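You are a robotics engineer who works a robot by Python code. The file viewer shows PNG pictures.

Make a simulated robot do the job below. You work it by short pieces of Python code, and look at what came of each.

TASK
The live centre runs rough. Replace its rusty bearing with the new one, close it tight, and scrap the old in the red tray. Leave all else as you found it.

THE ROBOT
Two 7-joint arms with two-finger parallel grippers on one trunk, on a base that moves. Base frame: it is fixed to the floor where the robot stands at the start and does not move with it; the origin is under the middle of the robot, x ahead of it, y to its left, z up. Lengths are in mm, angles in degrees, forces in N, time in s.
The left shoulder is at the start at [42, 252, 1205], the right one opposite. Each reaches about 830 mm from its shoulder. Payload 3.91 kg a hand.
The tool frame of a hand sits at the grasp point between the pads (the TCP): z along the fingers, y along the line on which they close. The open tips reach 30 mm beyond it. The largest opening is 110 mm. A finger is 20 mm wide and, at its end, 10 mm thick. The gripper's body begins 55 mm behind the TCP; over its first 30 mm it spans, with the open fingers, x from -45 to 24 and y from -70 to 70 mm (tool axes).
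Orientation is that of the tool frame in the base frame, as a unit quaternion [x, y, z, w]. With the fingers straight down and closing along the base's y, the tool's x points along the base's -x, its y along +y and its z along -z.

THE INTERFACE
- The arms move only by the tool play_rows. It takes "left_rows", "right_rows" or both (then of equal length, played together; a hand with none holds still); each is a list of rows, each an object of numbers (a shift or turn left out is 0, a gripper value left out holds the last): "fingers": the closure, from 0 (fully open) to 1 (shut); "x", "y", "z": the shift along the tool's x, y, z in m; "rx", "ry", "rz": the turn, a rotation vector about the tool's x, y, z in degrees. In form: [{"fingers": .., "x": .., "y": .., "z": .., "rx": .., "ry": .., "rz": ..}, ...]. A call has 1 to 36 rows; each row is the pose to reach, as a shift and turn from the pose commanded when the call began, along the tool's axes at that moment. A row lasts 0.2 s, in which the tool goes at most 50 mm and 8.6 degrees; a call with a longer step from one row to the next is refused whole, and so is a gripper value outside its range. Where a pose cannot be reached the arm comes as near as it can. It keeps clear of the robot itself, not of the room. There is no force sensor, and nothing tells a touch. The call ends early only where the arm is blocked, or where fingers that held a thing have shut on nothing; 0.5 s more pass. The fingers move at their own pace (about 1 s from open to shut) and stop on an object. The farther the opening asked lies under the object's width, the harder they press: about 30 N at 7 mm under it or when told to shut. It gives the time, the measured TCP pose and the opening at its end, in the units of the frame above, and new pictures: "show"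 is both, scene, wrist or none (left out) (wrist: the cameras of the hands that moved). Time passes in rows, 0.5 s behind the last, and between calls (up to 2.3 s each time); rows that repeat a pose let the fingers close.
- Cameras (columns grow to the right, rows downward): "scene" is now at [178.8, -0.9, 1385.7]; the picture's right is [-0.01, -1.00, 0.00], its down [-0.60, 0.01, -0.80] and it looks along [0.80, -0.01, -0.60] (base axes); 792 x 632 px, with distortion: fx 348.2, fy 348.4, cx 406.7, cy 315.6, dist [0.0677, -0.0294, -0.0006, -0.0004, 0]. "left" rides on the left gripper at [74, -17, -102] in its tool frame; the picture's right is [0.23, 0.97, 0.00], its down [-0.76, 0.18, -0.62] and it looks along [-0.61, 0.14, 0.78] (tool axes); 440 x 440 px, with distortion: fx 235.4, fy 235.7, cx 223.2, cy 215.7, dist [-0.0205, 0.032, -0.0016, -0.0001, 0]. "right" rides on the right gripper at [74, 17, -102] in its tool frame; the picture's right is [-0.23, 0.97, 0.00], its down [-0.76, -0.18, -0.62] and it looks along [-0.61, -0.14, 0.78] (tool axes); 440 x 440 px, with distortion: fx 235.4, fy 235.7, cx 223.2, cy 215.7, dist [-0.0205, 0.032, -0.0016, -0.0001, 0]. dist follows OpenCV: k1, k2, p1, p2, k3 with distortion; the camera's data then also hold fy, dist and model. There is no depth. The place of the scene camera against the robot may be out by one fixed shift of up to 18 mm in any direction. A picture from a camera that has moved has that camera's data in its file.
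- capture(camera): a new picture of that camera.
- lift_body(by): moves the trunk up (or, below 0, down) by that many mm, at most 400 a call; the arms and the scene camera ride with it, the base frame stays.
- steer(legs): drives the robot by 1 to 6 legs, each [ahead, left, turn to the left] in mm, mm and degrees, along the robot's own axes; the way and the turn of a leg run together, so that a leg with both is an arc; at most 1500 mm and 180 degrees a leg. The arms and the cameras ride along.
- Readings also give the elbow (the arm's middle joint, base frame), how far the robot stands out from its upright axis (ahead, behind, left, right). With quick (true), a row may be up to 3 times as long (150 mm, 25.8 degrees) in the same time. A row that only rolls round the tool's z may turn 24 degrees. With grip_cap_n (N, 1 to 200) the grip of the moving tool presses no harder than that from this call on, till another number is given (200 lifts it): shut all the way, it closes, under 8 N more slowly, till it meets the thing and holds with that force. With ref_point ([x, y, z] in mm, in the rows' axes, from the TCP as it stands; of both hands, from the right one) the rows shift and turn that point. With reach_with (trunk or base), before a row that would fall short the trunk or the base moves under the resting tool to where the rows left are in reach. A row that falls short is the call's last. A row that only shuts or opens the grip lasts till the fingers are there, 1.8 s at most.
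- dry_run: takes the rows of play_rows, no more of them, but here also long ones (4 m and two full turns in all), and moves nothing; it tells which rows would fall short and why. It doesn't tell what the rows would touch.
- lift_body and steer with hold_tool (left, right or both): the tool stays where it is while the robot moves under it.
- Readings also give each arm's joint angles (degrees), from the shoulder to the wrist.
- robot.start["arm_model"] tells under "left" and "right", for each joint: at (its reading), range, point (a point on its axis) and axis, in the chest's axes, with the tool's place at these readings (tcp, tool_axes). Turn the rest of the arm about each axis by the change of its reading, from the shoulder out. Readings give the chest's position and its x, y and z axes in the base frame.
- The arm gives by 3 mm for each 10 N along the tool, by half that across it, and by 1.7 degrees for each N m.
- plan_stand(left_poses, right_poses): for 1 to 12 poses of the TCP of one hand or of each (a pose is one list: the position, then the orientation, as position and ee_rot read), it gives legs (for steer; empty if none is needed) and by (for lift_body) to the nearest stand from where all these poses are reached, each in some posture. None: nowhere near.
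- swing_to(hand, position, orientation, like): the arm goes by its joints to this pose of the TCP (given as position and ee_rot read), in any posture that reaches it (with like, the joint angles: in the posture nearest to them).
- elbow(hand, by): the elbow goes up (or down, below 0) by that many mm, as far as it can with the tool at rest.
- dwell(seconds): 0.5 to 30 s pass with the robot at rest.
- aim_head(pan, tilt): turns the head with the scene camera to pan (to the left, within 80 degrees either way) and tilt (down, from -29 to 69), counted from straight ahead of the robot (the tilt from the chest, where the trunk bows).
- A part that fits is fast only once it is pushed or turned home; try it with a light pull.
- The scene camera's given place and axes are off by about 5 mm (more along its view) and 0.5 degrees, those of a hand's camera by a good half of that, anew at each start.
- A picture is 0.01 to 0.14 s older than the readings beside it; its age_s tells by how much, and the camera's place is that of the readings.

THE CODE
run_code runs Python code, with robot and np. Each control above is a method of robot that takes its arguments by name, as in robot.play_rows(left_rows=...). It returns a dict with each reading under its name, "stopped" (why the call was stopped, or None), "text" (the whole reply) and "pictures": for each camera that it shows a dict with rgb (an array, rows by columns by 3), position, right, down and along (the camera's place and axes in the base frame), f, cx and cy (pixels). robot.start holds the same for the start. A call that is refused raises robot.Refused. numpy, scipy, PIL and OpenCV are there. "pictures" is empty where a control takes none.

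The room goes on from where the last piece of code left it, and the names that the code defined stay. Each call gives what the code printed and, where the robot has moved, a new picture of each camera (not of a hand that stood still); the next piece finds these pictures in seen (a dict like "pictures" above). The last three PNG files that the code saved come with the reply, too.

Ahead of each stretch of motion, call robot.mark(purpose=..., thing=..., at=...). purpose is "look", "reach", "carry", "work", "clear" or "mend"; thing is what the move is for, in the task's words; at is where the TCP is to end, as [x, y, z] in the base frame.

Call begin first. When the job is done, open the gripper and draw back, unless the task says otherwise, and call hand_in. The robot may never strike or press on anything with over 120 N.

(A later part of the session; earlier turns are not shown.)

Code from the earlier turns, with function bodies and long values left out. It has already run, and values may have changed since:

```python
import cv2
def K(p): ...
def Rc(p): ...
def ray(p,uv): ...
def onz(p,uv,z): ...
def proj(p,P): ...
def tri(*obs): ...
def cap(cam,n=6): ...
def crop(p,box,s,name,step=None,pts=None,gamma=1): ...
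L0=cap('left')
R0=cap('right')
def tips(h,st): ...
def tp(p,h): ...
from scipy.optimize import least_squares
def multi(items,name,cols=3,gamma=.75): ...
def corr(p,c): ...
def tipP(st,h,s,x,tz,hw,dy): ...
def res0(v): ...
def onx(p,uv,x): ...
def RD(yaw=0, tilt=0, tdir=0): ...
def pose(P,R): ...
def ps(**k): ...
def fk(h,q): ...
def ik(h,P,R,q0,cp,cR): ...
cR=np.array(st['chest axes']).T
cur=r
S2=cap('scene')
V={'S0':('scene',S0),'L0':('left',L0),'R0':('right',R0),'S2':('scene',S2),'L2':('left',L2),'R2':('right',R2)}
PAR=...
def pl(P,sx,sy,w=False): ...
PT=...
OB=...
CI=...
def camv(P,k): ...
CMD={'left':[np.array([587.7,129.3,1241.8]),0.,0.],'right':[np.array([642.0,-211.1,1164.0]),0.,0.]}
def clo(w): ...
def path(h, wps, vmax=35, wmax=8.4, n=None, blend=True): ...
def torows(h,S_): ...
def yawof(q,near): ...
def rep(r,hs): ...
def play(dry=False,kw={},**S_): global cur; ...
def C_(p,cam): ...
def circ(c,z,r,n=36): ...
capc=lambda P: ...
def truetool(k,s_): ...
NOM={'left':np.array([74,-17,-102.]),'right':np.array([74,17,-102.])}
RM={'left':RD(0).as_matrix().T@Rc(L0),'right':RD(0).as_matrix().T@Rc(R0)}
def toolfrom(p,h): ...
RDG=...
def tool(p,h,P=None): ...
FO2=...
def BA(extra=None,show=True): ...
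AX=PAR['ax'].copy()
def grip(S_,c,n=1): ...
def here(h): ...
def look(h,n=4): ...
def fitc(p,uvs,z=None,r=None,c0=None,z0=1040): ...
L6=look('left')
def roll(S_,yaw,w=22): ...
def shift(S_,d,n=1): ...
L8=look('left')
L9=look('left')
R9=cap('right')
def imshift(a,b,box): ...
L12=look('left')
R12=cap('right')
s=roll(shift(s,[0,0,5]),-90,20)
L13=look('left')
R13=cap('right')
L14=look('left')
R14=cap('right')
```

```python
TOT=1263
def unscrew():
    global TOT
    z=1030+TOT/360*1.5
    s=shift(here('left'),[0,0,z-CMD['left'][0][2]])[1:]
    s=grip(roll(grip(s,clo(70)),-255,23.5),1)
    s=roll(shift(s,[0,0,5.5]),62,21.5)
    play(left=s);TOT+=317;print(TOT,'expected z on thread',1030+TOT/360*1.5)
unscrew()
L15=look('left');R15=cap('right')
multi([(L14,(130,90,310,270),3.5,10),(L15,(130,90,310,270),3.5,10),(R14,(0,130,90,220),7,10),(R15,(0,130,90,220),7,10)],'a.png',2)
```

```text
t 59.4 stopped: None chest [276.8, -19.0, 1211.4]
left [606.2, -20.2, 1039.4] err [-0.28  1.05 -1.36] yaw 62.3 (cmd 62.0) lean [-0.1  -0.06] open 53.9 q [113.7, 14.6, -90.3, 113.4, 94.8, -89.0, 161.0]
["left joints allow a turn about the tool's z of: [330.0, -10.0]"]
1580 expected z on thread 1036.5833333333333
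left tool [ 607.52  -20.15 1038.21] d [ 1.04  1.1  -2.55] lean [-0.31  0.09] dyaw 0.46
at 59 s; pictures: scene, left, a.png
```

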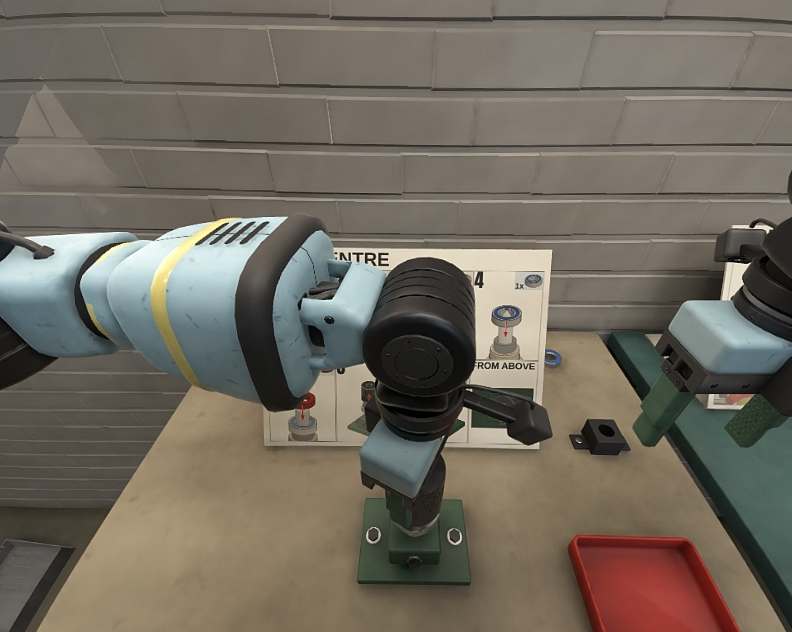

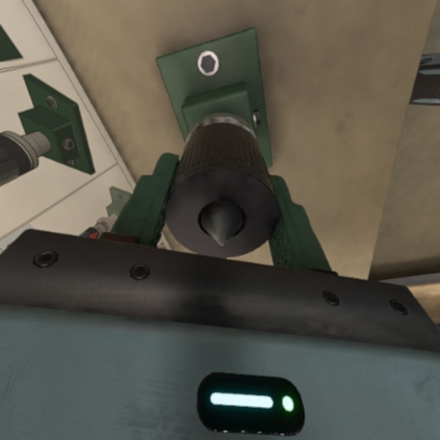

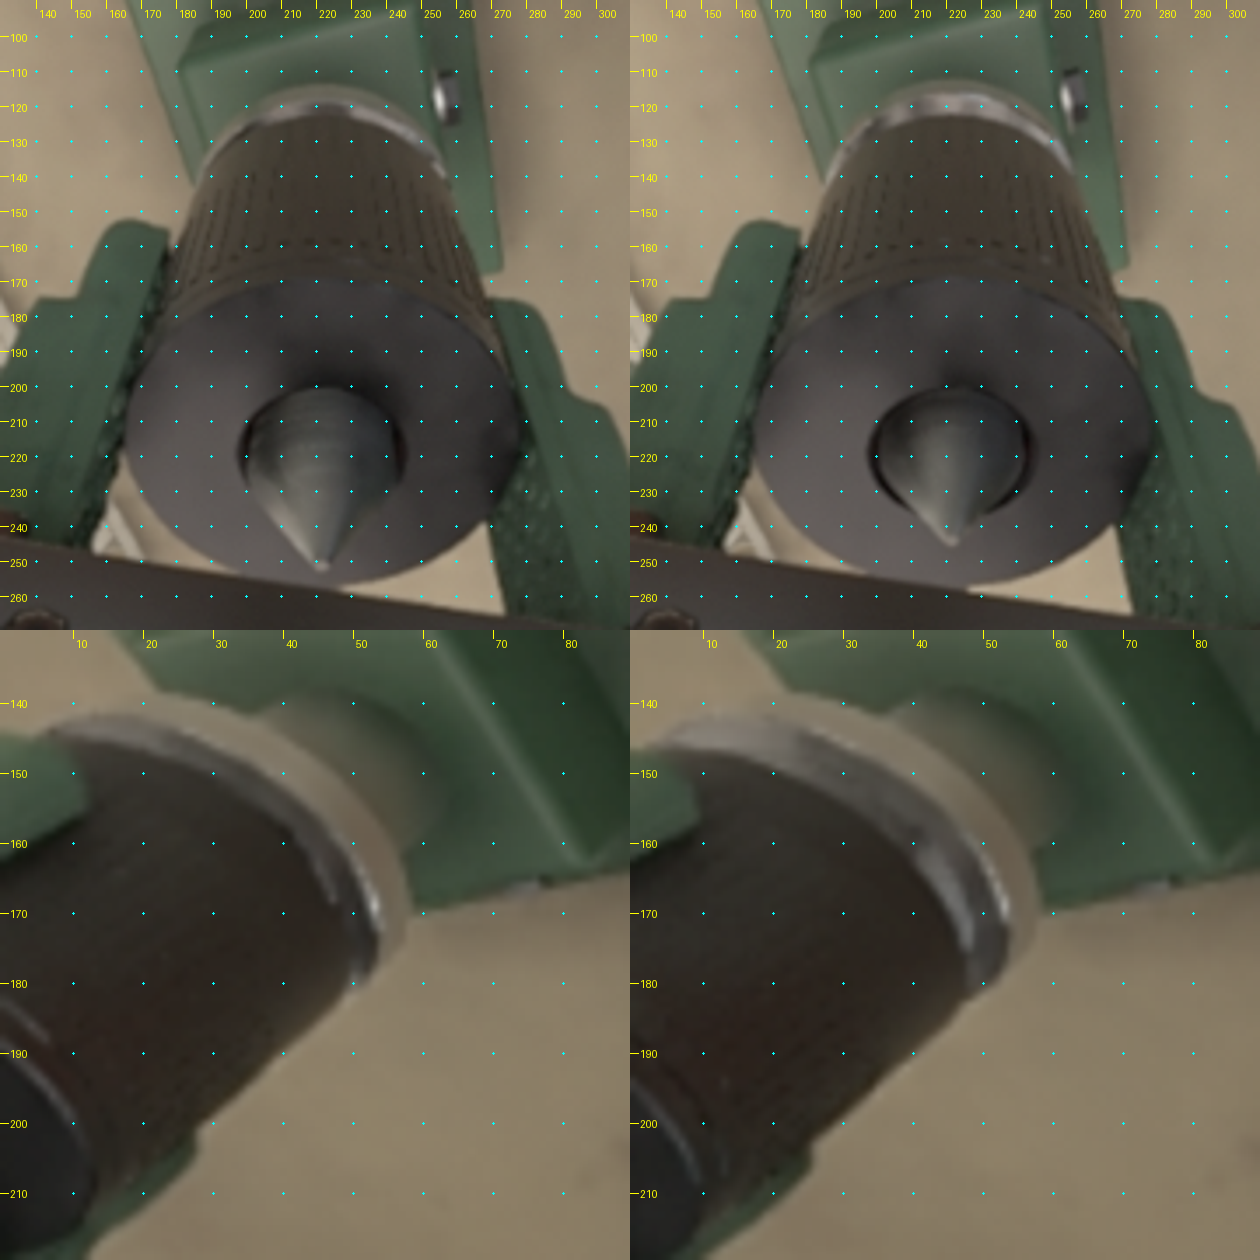

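```python
LAX=CMD['left'][0][:2].copy()
robot.mark(purpose='carry',thing='cap: lift off',at=[606,-21,1135])
play(left=path('left',[([*LAX,1060],None,None,7),([*LAX,1135],None,None,14)]))
L16=look('left');R16=cap('right');S16=cap('scene')
multi([(L16,(130,0,310,270),3,10),(R16,(0,110,110,245),6,10),(S16,(360,440,470,575),6,10)],'a.png',3)
```

```text
t 61.7 stopped: None chest [276.8, -19.7, 1211.7]
left [606.1, -19.8, 1136.2] err [-0.38  1.45  1.2 ] yaw 62.1 (cmd 62.0) lean [-0.16  0.04] open 53.9 q [122.0, 14.1, -82.0, 109.5, 106.1, -96.0, 159.2]
["left joints allow a turn about the tool's z of: [330.0, -40.0]"]
left tool [ 606.39  -20.14 1134.08] d [-0.09  1.11 -0.92] lean [-0.17 -0.05] dyaw 0.04
at 62 s; pictures: scene, left, a.png
```

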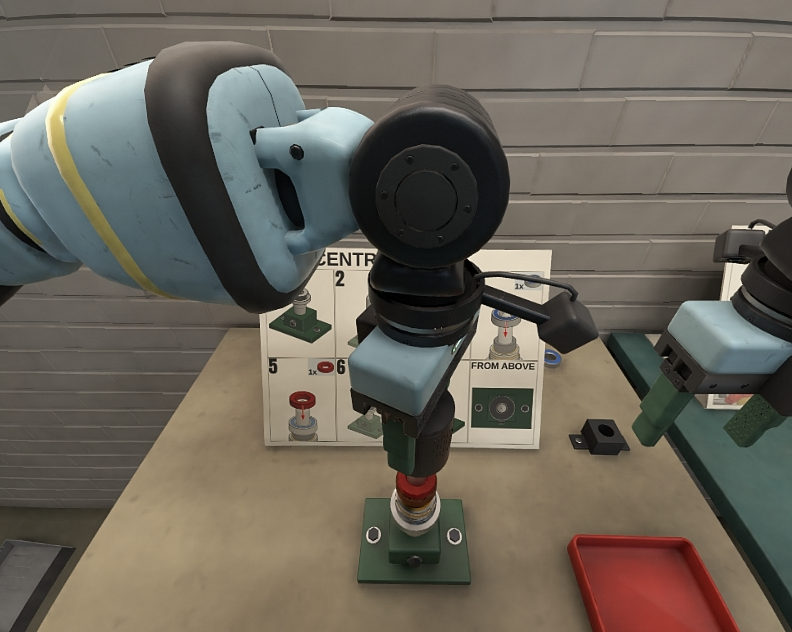

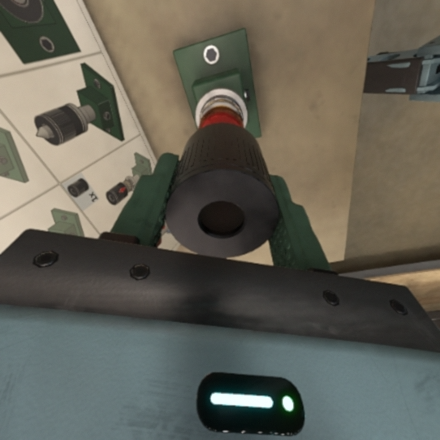

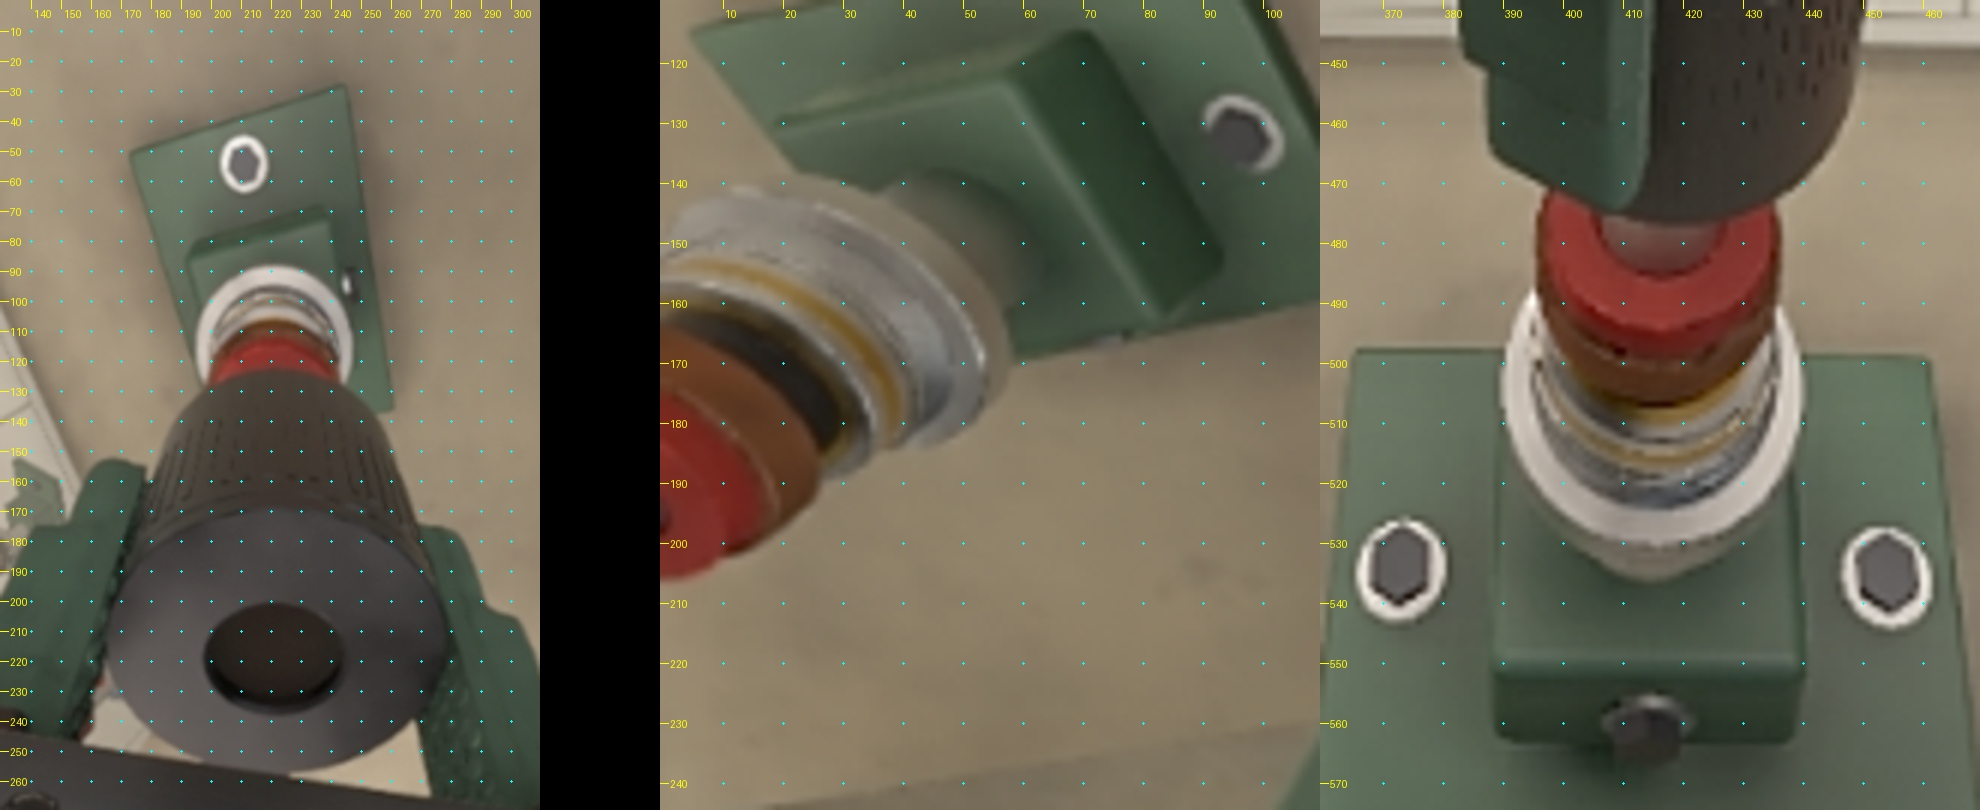

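```python
def vcam(h,X,yaw):
    M=RD(yaw).as_matrix();q=dict({'left':L0,'right':R0}[h]);q['position']=np.array(X)+M@(NOM[h]-PAR['t_'+h]);q['right'],q['down'],q['along']=(M@RM[h]).T;return C_(q,h)
for X,yaw in [([600,190,1140],-30),([600,190,1140],-15),([560,180,1140],-15),([540,170,1140],-15),([560,180,1150],-10),([560,180,1150],0)]:
    print(X,yaw,proj(vcam('left',X,yaw),[[*AX,1000],[*AX,1035],[*AX,1068]]).round().tolist(),ik('left',X,RD(yaw),np.array(cur['left_joint angles']),np.array(cur['chest position']),cR)[0].round())
```

```text
[600, 190, 1140] -30 [[52.0, 182.0], [33.0, 199.0], [10.0, 219.0]] [ 112.   51.  -68.  129.  107. -108.   51.]
[600, 190, 1140] -15 [[15.0, 136.0], [-13.0, 149.0], [-48.0, 166.0]] [ 113.   51.  -70.  129.  108. -107.   66.]
[560, 180, 1140] -15 [[46.0, 171.0], [26.0, 188.0], [1.0, 207.0]] [ 112.   50.  -66.  136.  111. -107.   74.]
[540, 170, 1140] -15 [[63.0, 186.0], [46.0, 203.0], [25.0, 224.0]] [ 112.   48.  -64.  139.  113. -107.   80.]
[560, 180, 1150] -10 [[40.0, 153.0], [19.0, 167.0], [-8.0, 184.0]] [ 113.   50.  -65.  135.  113. -108.   80.]
[560, 180, 1150] 0 [[19.0, 119.0], [-9.0, 130.0], [-44.0, 144.0]] [ 114.   50.  -66.  135.  113. -107.   89.]
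at 62 s; pictures: none, as the robot has not moved
```

```python
robot.mark(purpose='reach',thing='red ring above the rusty bearing',at=[607,-21,1060])
Lp=path('left',[([588,175,1146],-25,None)])
Rp=path('right',[([607,-21.2,1108],None,clo(62))],n=len(Lp))
play(left=Lp,right=Rp)
L17=look('left');R17=look('right');S17=cap('scene');st17=cur
multi([(R17,(140,20,310,220),5,10),(L17,(0,110,150,260),6,10)],'a.png',3)
```

```text
t 64.5 stopped: None chest [277.0, -19.8, 1211.2]
left [587.7, 175.2, 1147.1] err [-0.3  0.2  1.1] yaw -24.7 (cmd -25.0) lean [0.05 0.22] open 53.9 q [118.2, 49.2, -73.3, 130.0, 110.5, -104.1, 59.5]
right [603.8, -19.6, 1107.8] err [-3.2  1.6 -0.2] yaw -179.8 (cmd -180.0) lean [ 0.   -0.11] open 61.9 q [130.2, 14.6, -94.5, 111.7, -70.2, 83.6, 95.0]
["left joints allow a turn about the tool's z of: [230.0, -120.0]", "right joints allow a turn about the tool's z of: [100.0, -270.0]"]
left tool [ 587.35  174.44 1145.3 ] d [-0.65 -0.56 -0.7 ] lean [-0.08  0.35] dyaw 0.35
right tool [ 607.68  -20.32 1108.07] d [0.68 0.88 0.07] lean [-0.09 -0.13] dyaw 0.15
at 64 s; pictures: scene, right, left, a.png
```

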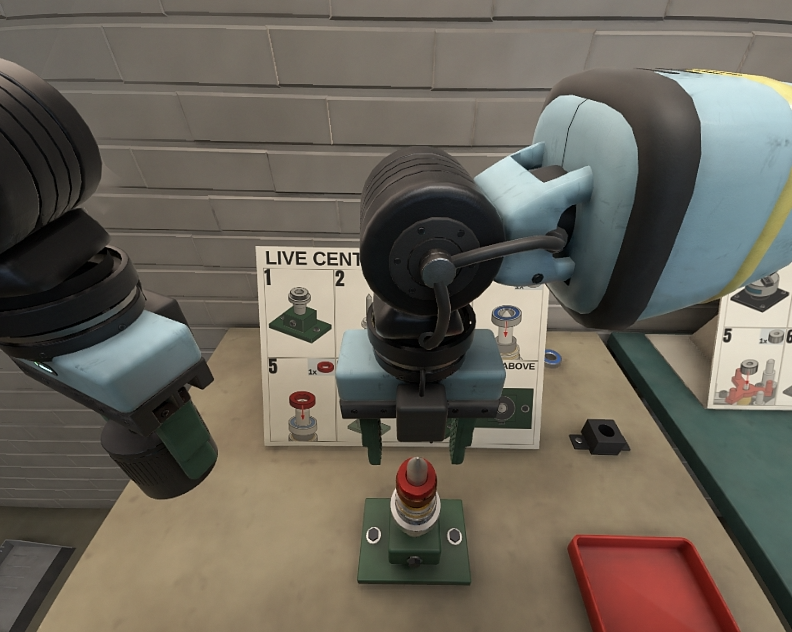

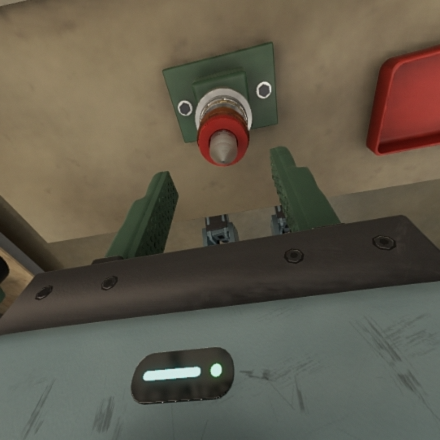

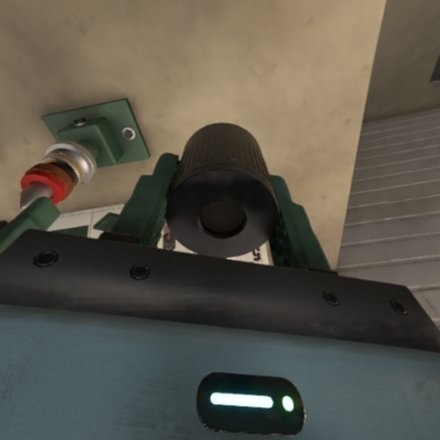

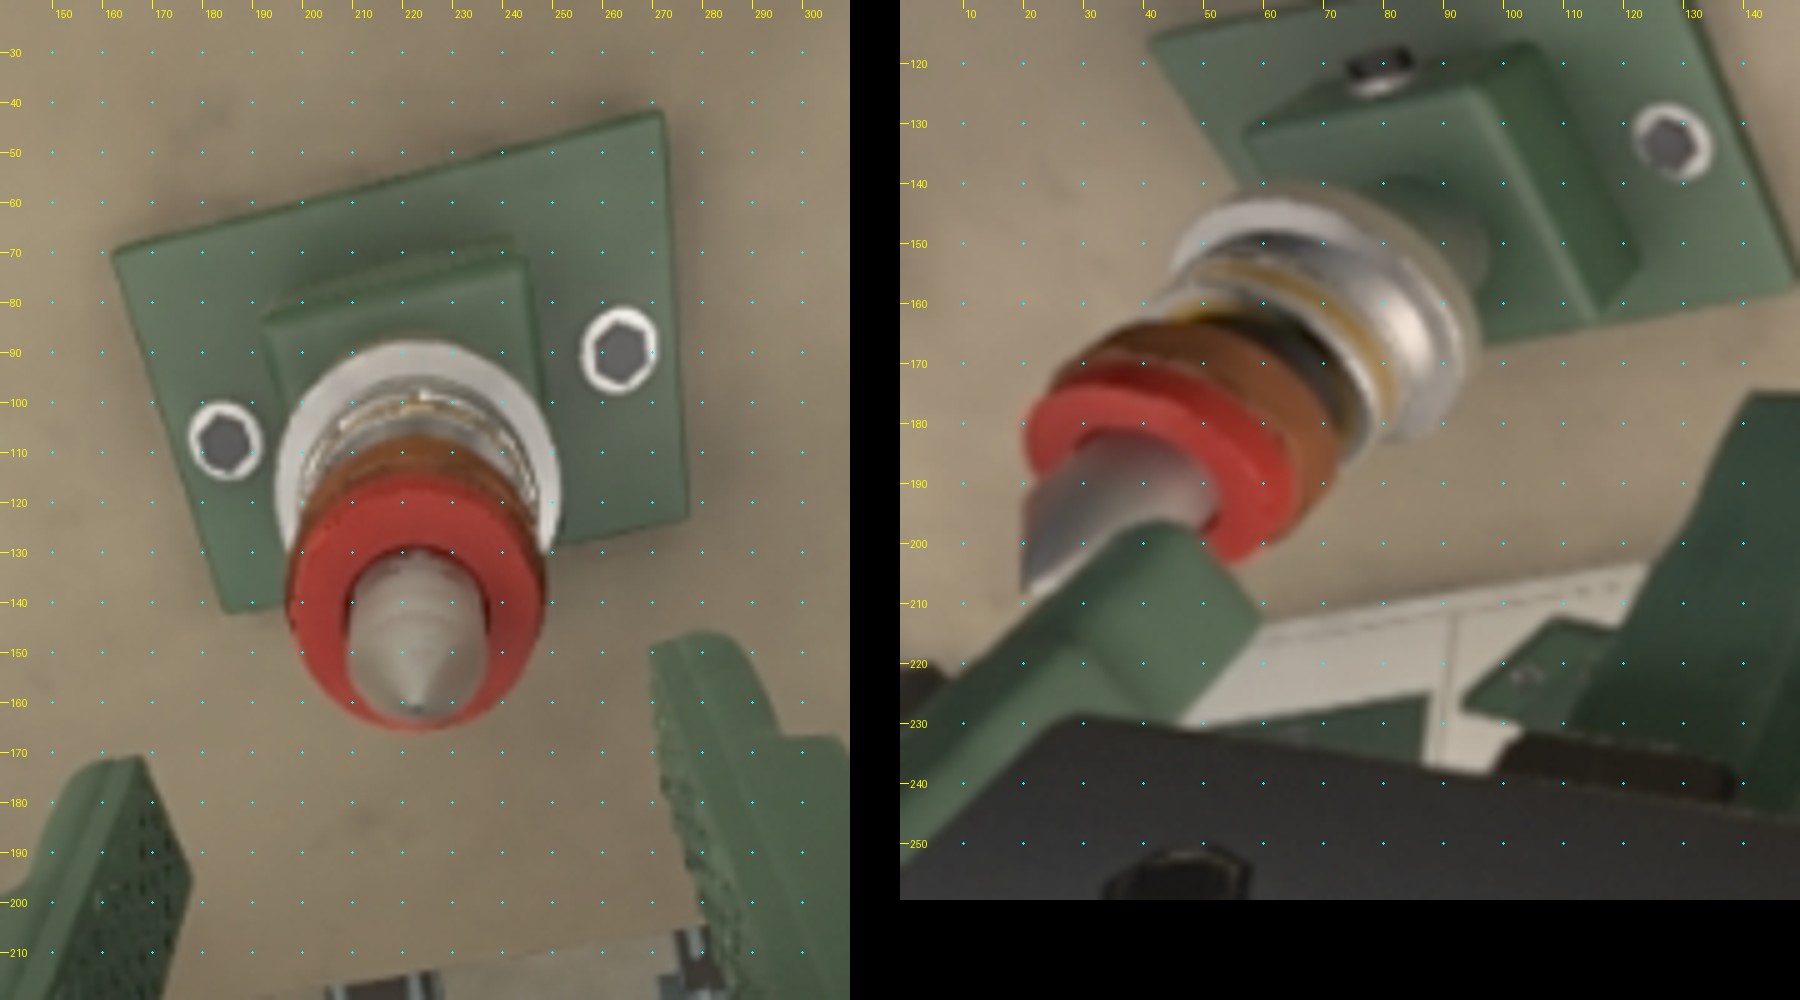

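```python
crop(S17,(355,435,480,540),10,'a.png',5,gamma=.75)
crop(L17,(10,90,160,235),8,'b.png',5,gamma=.75)
crop(R17,(155,80,290,205),9,'c.png',5,gamma=.75)
print(imshift(S2,S17,(350,545,480,592)))
```

```text
[ 0.32 -0.03]
at 64 s; pictures: a.png, b.png, c.png
```

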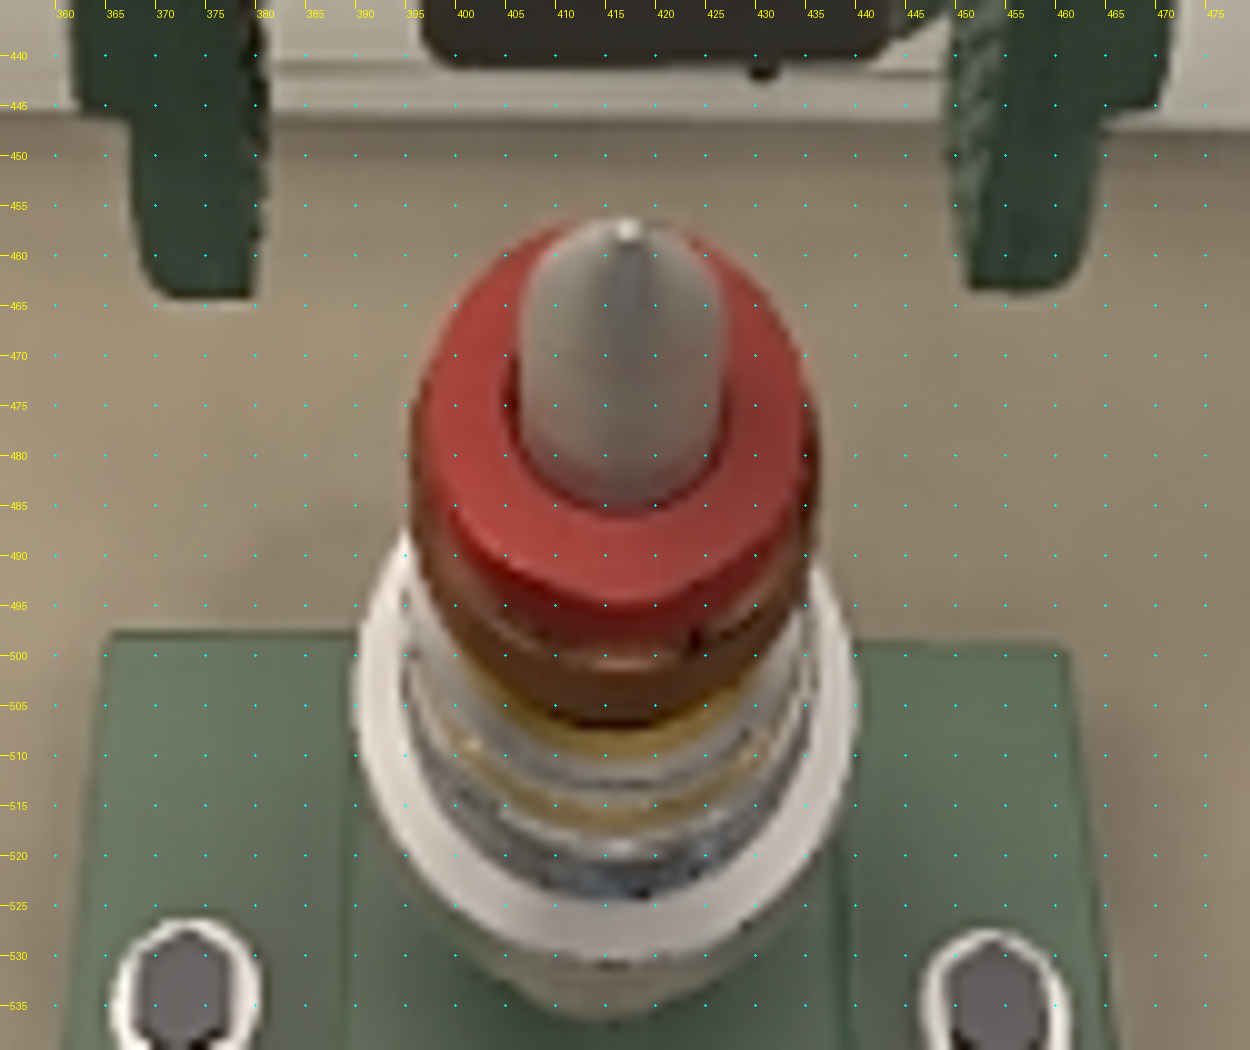

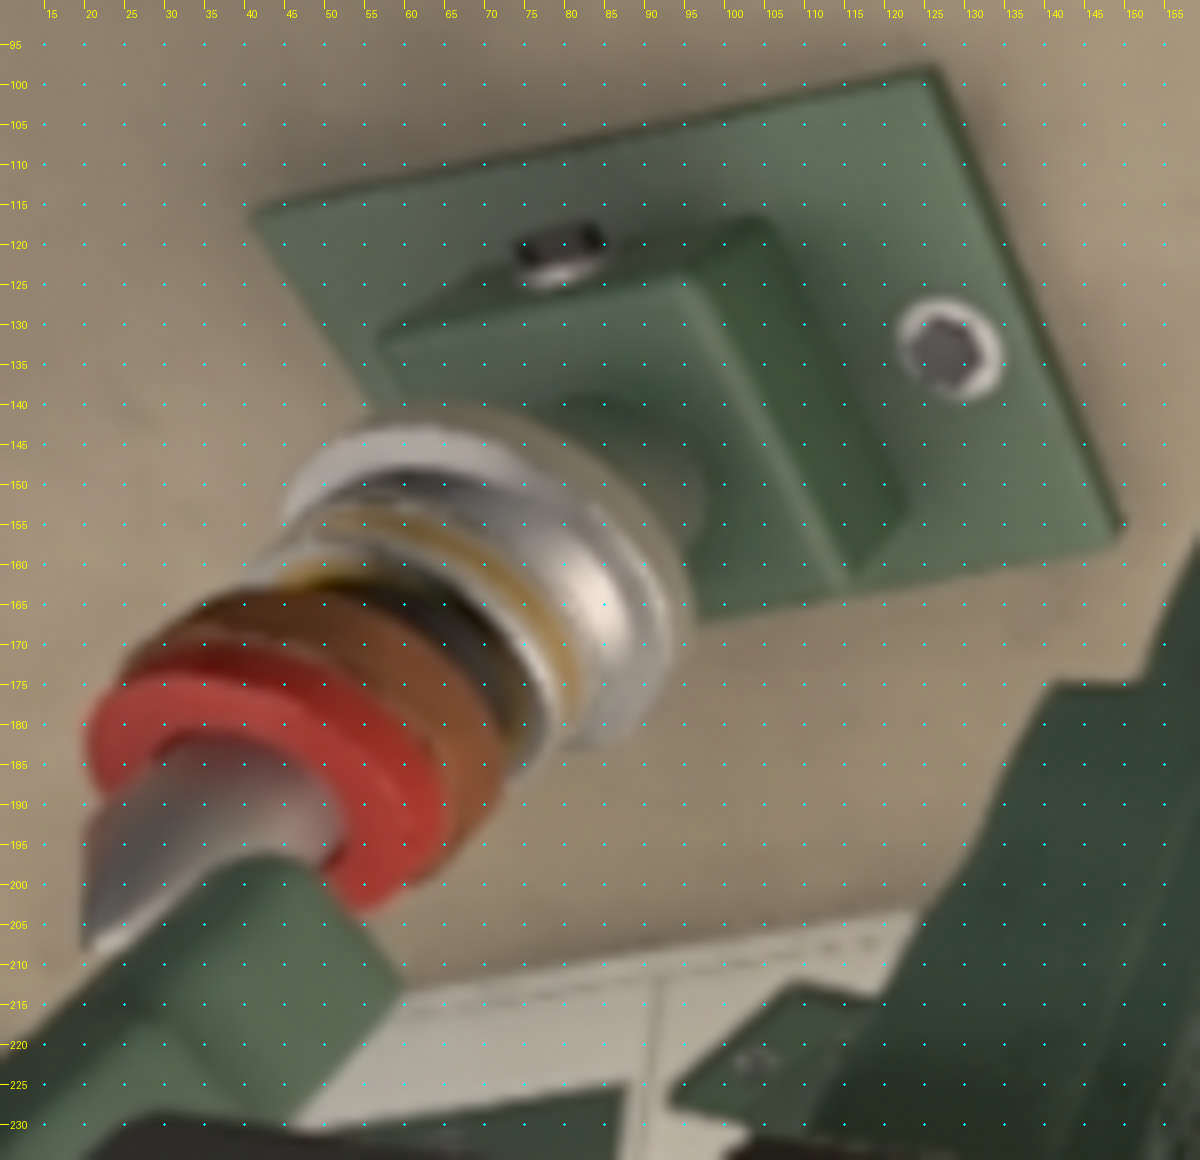

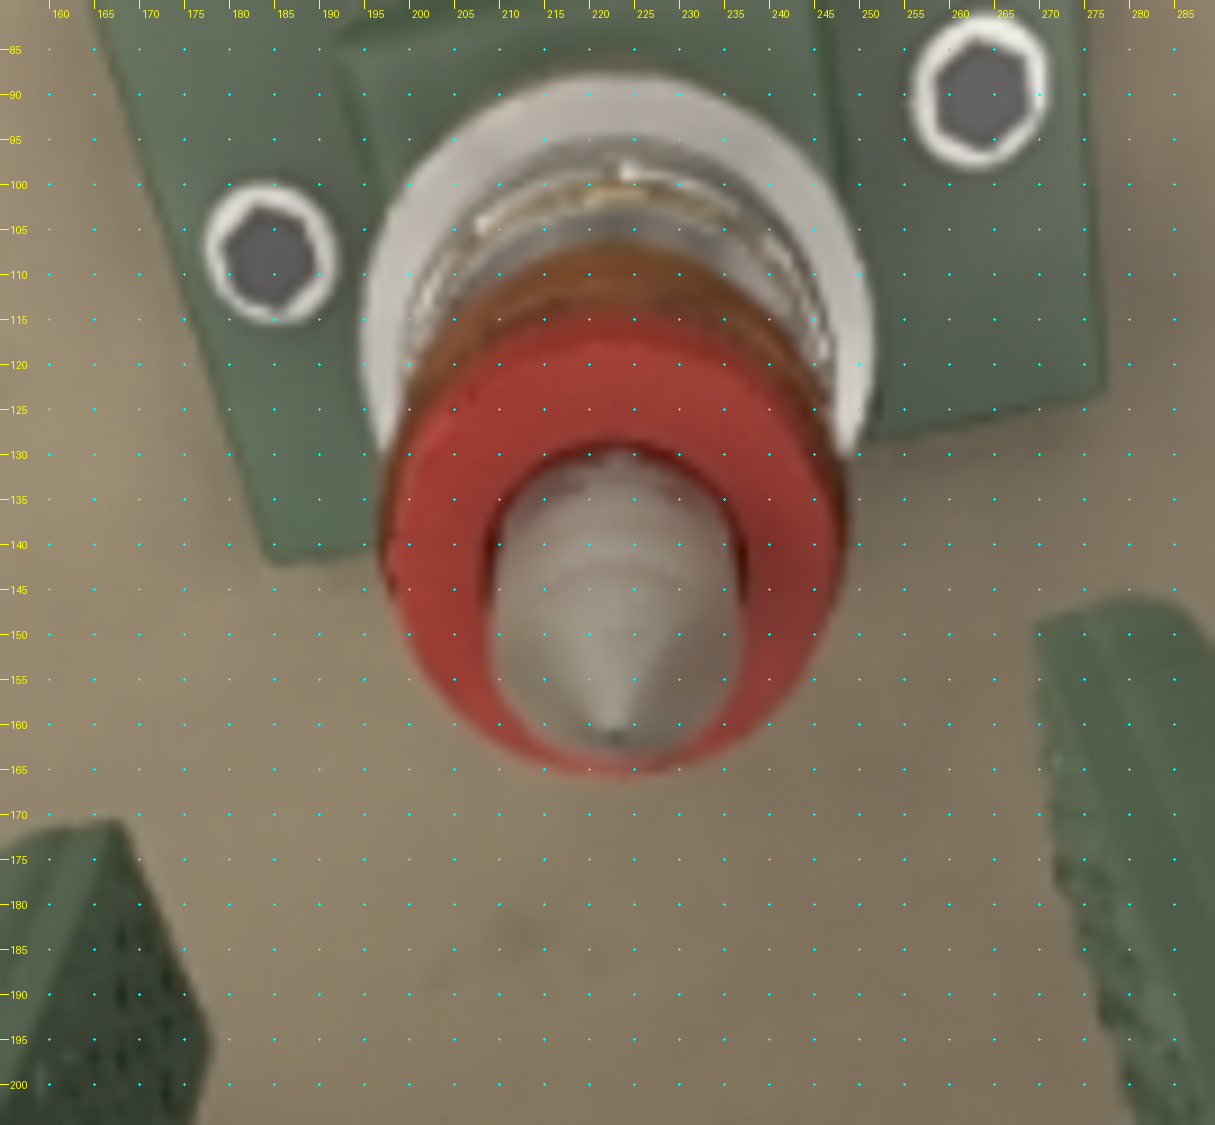

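```python
V.update(S17=('scene',S17),L17=('left',L17),R17=('right',R17),L6=('left',L6),L8=('left',L8))
OB['S17']={k:(u+.3,v_) for k,(u,v_) in OB['S2'].items()}
OB['L17']=dict(FR=(40.3,117),FL=(124.5,99.3),BL=(148.3,157.8),wL=(128.4,133.2),tip=(20.3,208))
OB['R17']=dict(BL=(161.6,70.2),BR=(272.3,41.7),FR=(277.4,123.3),FL=(184.3,142.6),wL=(184.7,107.6),wR=(263.4,89.7),tip=(222.8,161))
OB['L6']=dict(BR=(153.4,59.7),FR=(256.4,26.5),wR=(207.4,63.9),FL=(274,168.8))
OB['L8']=dict(FL=(180.5,30.7),BL=(286,52.5),wL=(231.5,62.3))
PAR.update(red=np.array([1036.,19]),rust=np.array([1028.,1016,21]),fl=np.array([981.,27.5]))
redc=lambda P:(P['ax'],*P['red']);rt=lambda P:(P['ax'],P['rust'][0],P['rust'][2]);rb=lambda P:(P['ax'],P['rust'][1],P['rust'][2]);flc=lambda P:(P['ax'],*P['fl'])
CI+=[('S17',redc,[(396.8,475),(435.2,475),(416,494.6),(410,456.8),(400,463.3)]),('R17',redc,[(197.7,141),(247.8,141),(222.5,117),(222.7,166)]),('L17',redc,[(20,182),(32,173.3),(45,176.5),(58.7,190)]),
('S17',rt,[(416,501.5),(395.5,481),(436.6,481)]),('R17',rt,[(222.5,111.3),(196.5,138),(249,138)]),('L17',rt,[(36,167.6),(66,188)]),
('S17',rb,[(416,507.4)]),('R17',rb,[(222.6,106.2)]),('L17',rb,[(45,162.8),(72.5,185),(62,169.2)]),
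('S17',flc,[(389.7,505),(440.2,505),(415,530.3)]),('R17',flc,[(194.4,117),(251.7,117),(223,87.5)]),('L17',flc,[(61,142.5),(93,166)])]
FO2+=[('S17','R17','right',-1,-1,(379.7,464.4),62.2),('S17','R17','right',1,-1,(451.1,463.7),62.2),('R17','R17','right',-1,1,(168,170.3),62.2),('R17','R17','right',-1,-1,(178.3,195.5),62.2),('R17','R17','right',1,1,(269.3,148.5),62.2)]
RDG+=[('right',R17,st17['right_position']),('left',L17,st17['left_position']),('left',L6,[606.6,-21.7,1031.0]),('left',L8,[606.4,-20.5,1032.7])]
VK={id(V[k][1]):k for k in V}
def ttool(k,P=None,C=None):
    P=P or PAR;h,p=V[k];a=corr(p,P['c_'+h]);b=C[k] if C else camv(P,k);D=Rc(b)@Rc(a).T;X,M=tool(p,h,P)
    return b['position']+D@(X-a['position']),D@M
def BA(extra=None,nfev=10):
    for k in V: PAR.setdefault('v_'+k,np.zeros(6))
    VK={id(V[k][1]):k for k in V}
    ks=list(PAR);ix=np.cumsum([0]+[len(PAR[k]) for k in ks])
    un=lambda v:{k:v[ix[i]:ix[i+1]] for i,k in enumerate(ks)}
    def f(v):
        P=un(v);C={k:camv(P,k) for k in V};T={k:ttool(k,P,C) for k in V if k[0]!='S'}
        r=[P['c_scene']/[10,10,10,.5,.5,.5],P['c_left']/[3,3,3,.3,.3,.3],P['c_right']/[3,3,3,.3,.3,.3],(P['fing']-[30,10,0])/[1,.5,.5],[(P['nb'][2]-P['zt'][0]-12)/1.,(P['chR'][2]-P['zt'][0]-2)/2]]
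        r+=[P['v_'+k]/[.8,.8,.8,.12,.12,.12] for k in V]
        for h,p,X in RDG: r.append((T[VK[id(p)]][0]-X)/.8)
        for c,hk,h,s,x,uv,o in FO2:
            X,M=T[hk];tz,hw,dy=P['fing']
            r.append((proj(C[c],X+M@[x*hw,s*(o/2+dy),tz])[0]-uv)/.5)
        for k,o in OB.items():
            r.append((proj(C[k],[PT[n](P) for n in o])-np.array(list(o.values()))).ravel()/.4)
        for k,g,uvs in CI:
            c,z,rad=g(P);p=C[k]
            n=cv2.undistortPoints(np.array([uvs],float),K(p),np.array(p['dist'],float))[:,0];d=np.c_[n,np.ones(len(n))]@Rc(p).T
            X=p['position']+d*((z-p['position'][2])/d[:,2:])
            r.append((np.linalg.norm(X[:,:2]-c,axis=1)-rad)/.5)
        if extra: r+=extra(P,C)
        return np.concatenate(r)
    x=np.concatenate([PAR[k] for k in ks])
    for it in range(3):
        r0=f(x);J=np.array([(f(x+1e-3*e)-r0)/1e-3 for e in np.eye(len(x))]).T
        w=1/np.sqrt(np.maximum(1,np.abs(r0)/1.5)) if it else np.ones(len(r0))
        x=x-np.linalg.lstsq(J*w[:,None],r0*w,rcond=None)[0]
    PAR.update(un(x));sd=un(np.sqrt(np.diag(np.linalg.pinv(J.T@J))));r0=f(x)
    print('chi2',r0@r0,len(r0)-len(x))
    for k in ks:
        if k[:2]!='v_': print(k,PAR[k],sd[k])
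BA()
for k in V:
    if k[0]!='S': X,M=ttool(k);print(k,X,np.degrees(M[:2,2]))
```

```text
chi2 163.5470746329088 257
c_scene [-11.81   7.57   0.95  -0.15   0.61  -0.09] [0.69 0.99 0.97 0.1  0.1  0.09]
c_left [-0.   -1.75  3.8  -0.2   0.13  0.22] [0.49 0.73 0.87 0.09 0.09 0.08]
c_right [ 1.76  3.77  1.03  0.02 -0.05 -0.29] [0.55 0.78 0.95 0.1  0.09 0.08]
fing [29.66  9.63  0.91] [0.91 0.08 0.13]
ax [606.62 -21.11] [0.27 0.27]
plate [ 44.27  64.38 890.18  -0.91  50.17] [0.12 0.14 1.14 0.09 0.15]
zt [878.82] [2.29]
tabR [ 409.56 -417.06] [1.01 1.77]
tabL [423.26 380.63] [1.21 1.76]
tipz [1067.59] [1.]
cap [1041.5    27.44] [1.06 0.15]
chR [ 728.38 -216.5   883.01] [1.12 0.74 2.03]
hole [ 740.96 -313.02  914.15] [1.49 1.27 2.33]
nb [ 920.39 -295.79  890.55] [2.36 1.28 2.39]
chT [ 880.7  -219.94 1142.68] [5.3  2.34 2.74]
t_left [ 0.87 -0.71  1.94] [0.42 0.41 0.44]
t_right [ 0.17 -0.36  0.33] [0.49 0.49 0.52]
red [1036.13   19.21] [1.03 0.15]
rust [1027.43 1015.06   20.92] [1.17 1.14 0.21]
fl [976.52  27.55] [1.27 0.22]
L0 [ 333.77  148.95 1242.73] [ 0.01 -0.  ]
R0 [ 387.61 -191.83 1164.61] [-0.08  0.01]
L2 [ 587.53  129.85 1242.64] [-0.03  0.01]
R2 [ 643.16 -211.25 1163.16] [-0.1   0.06]
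L3 [ 605.95  -21.14 1101.51] [-0.22  0.15]
R3 [ 609.57 -260.84 1130.26] [-0.07  0.24]
L17 [ 587.29  175.45 1146.72] [-0.12  0.39]
R17 [ 603.81  -19.08 1108.03] [-0.09 -0.11]
L6 [ 606.83  -20.8  1031.07] [0.05 0.06]
L8 [ 606.41  -21.05 1031.88] [ 0.02 -0.28]
at 64 s; pictures: none, as the robot has not moved
```

```python
AX=PAR['ax'].copy();CMD['right'][0]=np.array([603.9,-19.3,1108.])
play(right=path('right',[([*AX,1075],None,clo(52),18),([*AX,1059.2],None,clo(50),10)]))
R18=look('right');L18=cap('left');S18=cap('scene')
def locate(p,h,ob,X0):
    # true tool pose from stand features in this hand's picture
    a=C_(p,h)
    def f(v): return np.r_[(proj(corr(a,v),[PT[n](PAR) for n in ob])-np.array(list(ob.values()))).ravel()/.35,v/[1.5,1.5,1.5,.12,.12,.12]]
    b=corr(a,least_squares(f,np.zeros(6)).x);D=Rc(b)@Rc(a).T;X,M=tool(p,h)
    return b['position']+D@(X-a['position']),D@M,b
def ftips(X,M,o):
    tz,hw,dy=PAR['fing'];return np.array([X+M@[x*hw,s*(o/2+dy),tz] for s in(1,-1) for x in(1,-1)])
F=ftips(CMD['right'][0],RD(-180).as_matrix(),50.2)
multi([(R18,(150,90,300,230),5,10),(L18,(0,130,110,240),6,10,proj(camv(PAR,'L17'),F)),(S18,(365,445,465,525),7,10,proj(camv(PAR,'S17'),F))],'a.png',2)
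```

```text
t 65.9 stopped: None chest [277.0, -19.6, 1211.2]
right [606.1, -22.0, 1059.2] err [-0.52 -0.89  0.  ] yaw -179.8 (cmd -180.0) lean [-0.11 -0.11] open 51.8 q [125.8, 14.5, -98.7, 113.4, -76.2, 79.8, 96.2]
["right joints allow a turn about the tool's z of: [100.0, -270.0]"]
right tool [ 608.    -22.09 1058.66] d [ 1.38 -0.98 -0.54] lean [-0.18 -0.15] dyaw 0.14
at 66 s; pictures: scene, right, a.png
```

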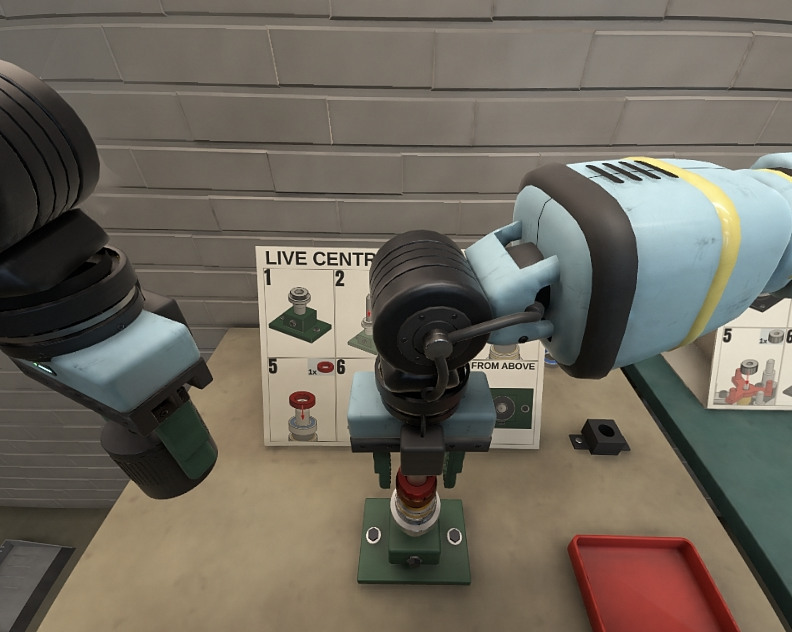

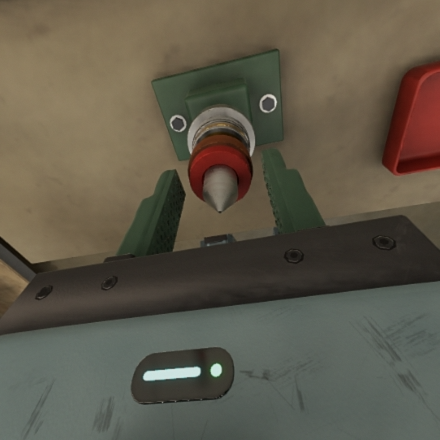

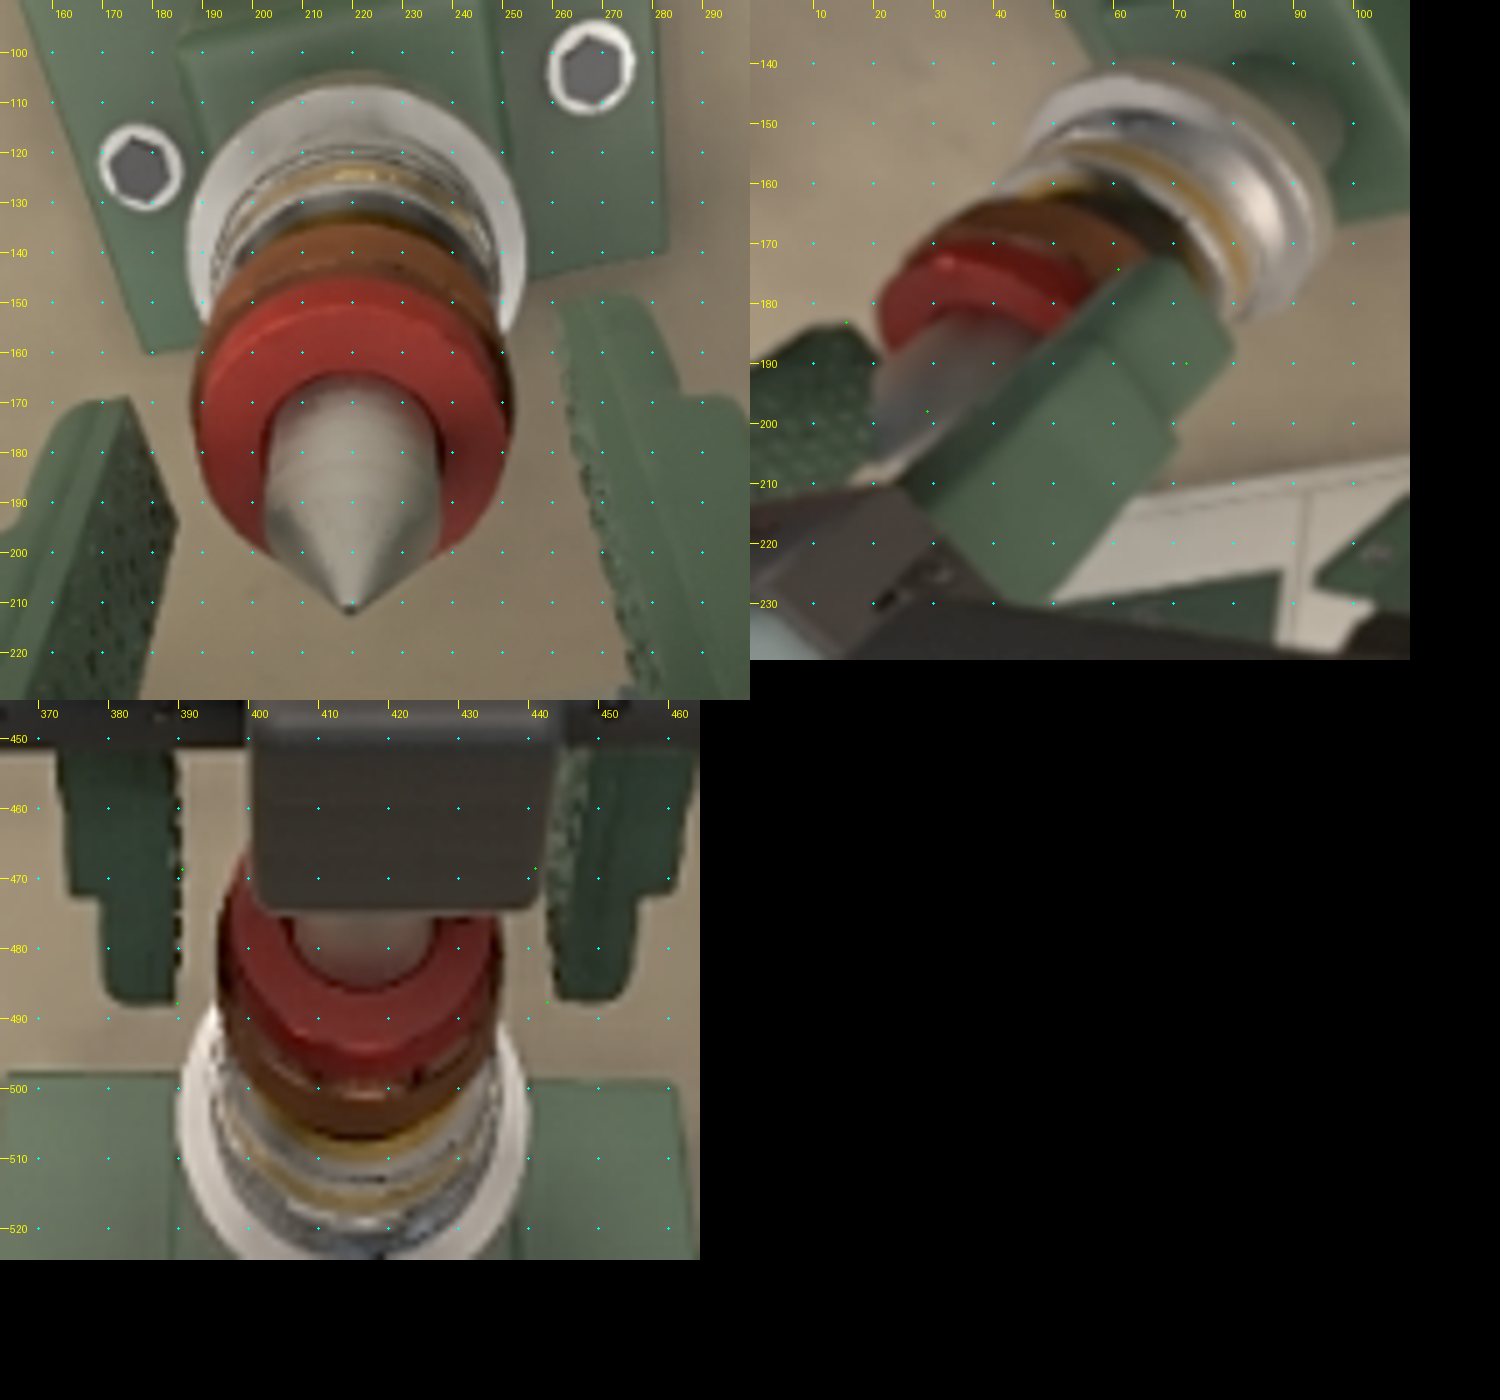

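```python
print(locate(R18,'right',dict(wL=(177.7,123),wR=(267.8,103),FL=(178.5,160.6),FR=(283.3,139.5),tip=(219.5,211.3)),None)[0])
s=grip(shift(here('right'),[0,.4,0])[1:],1)
play(right=s,kw=dict(grip_cap_n=15))
RAX=CMD['right'][0][:2].copy()
R19=cap('right')
if 35<cur['right_opening']<39.5:
    robot.mark(purpose='carry',thing='red ring: off the spindle',at=[607,-21,1110])
    play(right=path('right',[([*RAX,1085],None,None,8)]))
R20=cap('right');L20=cap('left');S20=cap('scene')
multi([(R19,(150,90,300,230),4,10),(R20,(150,90,300,230),4,10),(L20,(0,130,110,240),5,10),(S20,(365,445,465,525),6,10)],'a.png',2)
```

```text
[ 607.12  -21.34 1058.54]
t 67.2 stopped: None chest [277.0, -19.5, 1211.2]
right [606.2, -21.7, 1059.2] err [-0.42 -0.99  0.  ] yaw -179.9 (cmd -180.0) lean [-0.11 -0.23] open 37.1 q [125.8, 14.5, -98.7, 113.3, -76.2, 79.9, 96.2]
["right joints allow a turn about the tool's z of: [100.0, -270.0]"]
t 68.7 stopped: None chest [277.1, -19.5, 1211.2]
right [606.8, -20.7, 1086.0] err [0.18 0.01 1.  ] yaw -179.9 (cmd -180.0) lean [-0.11 -0.23] open 37.1 q [127.8, 14.7, -96.3, 112.3, -73.1, 82.1, 95.3]
["right joints allow a turn about the tool's z of: [100.0, -270.0]"]
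at 69 s; pictures: scene, right, a.png
```

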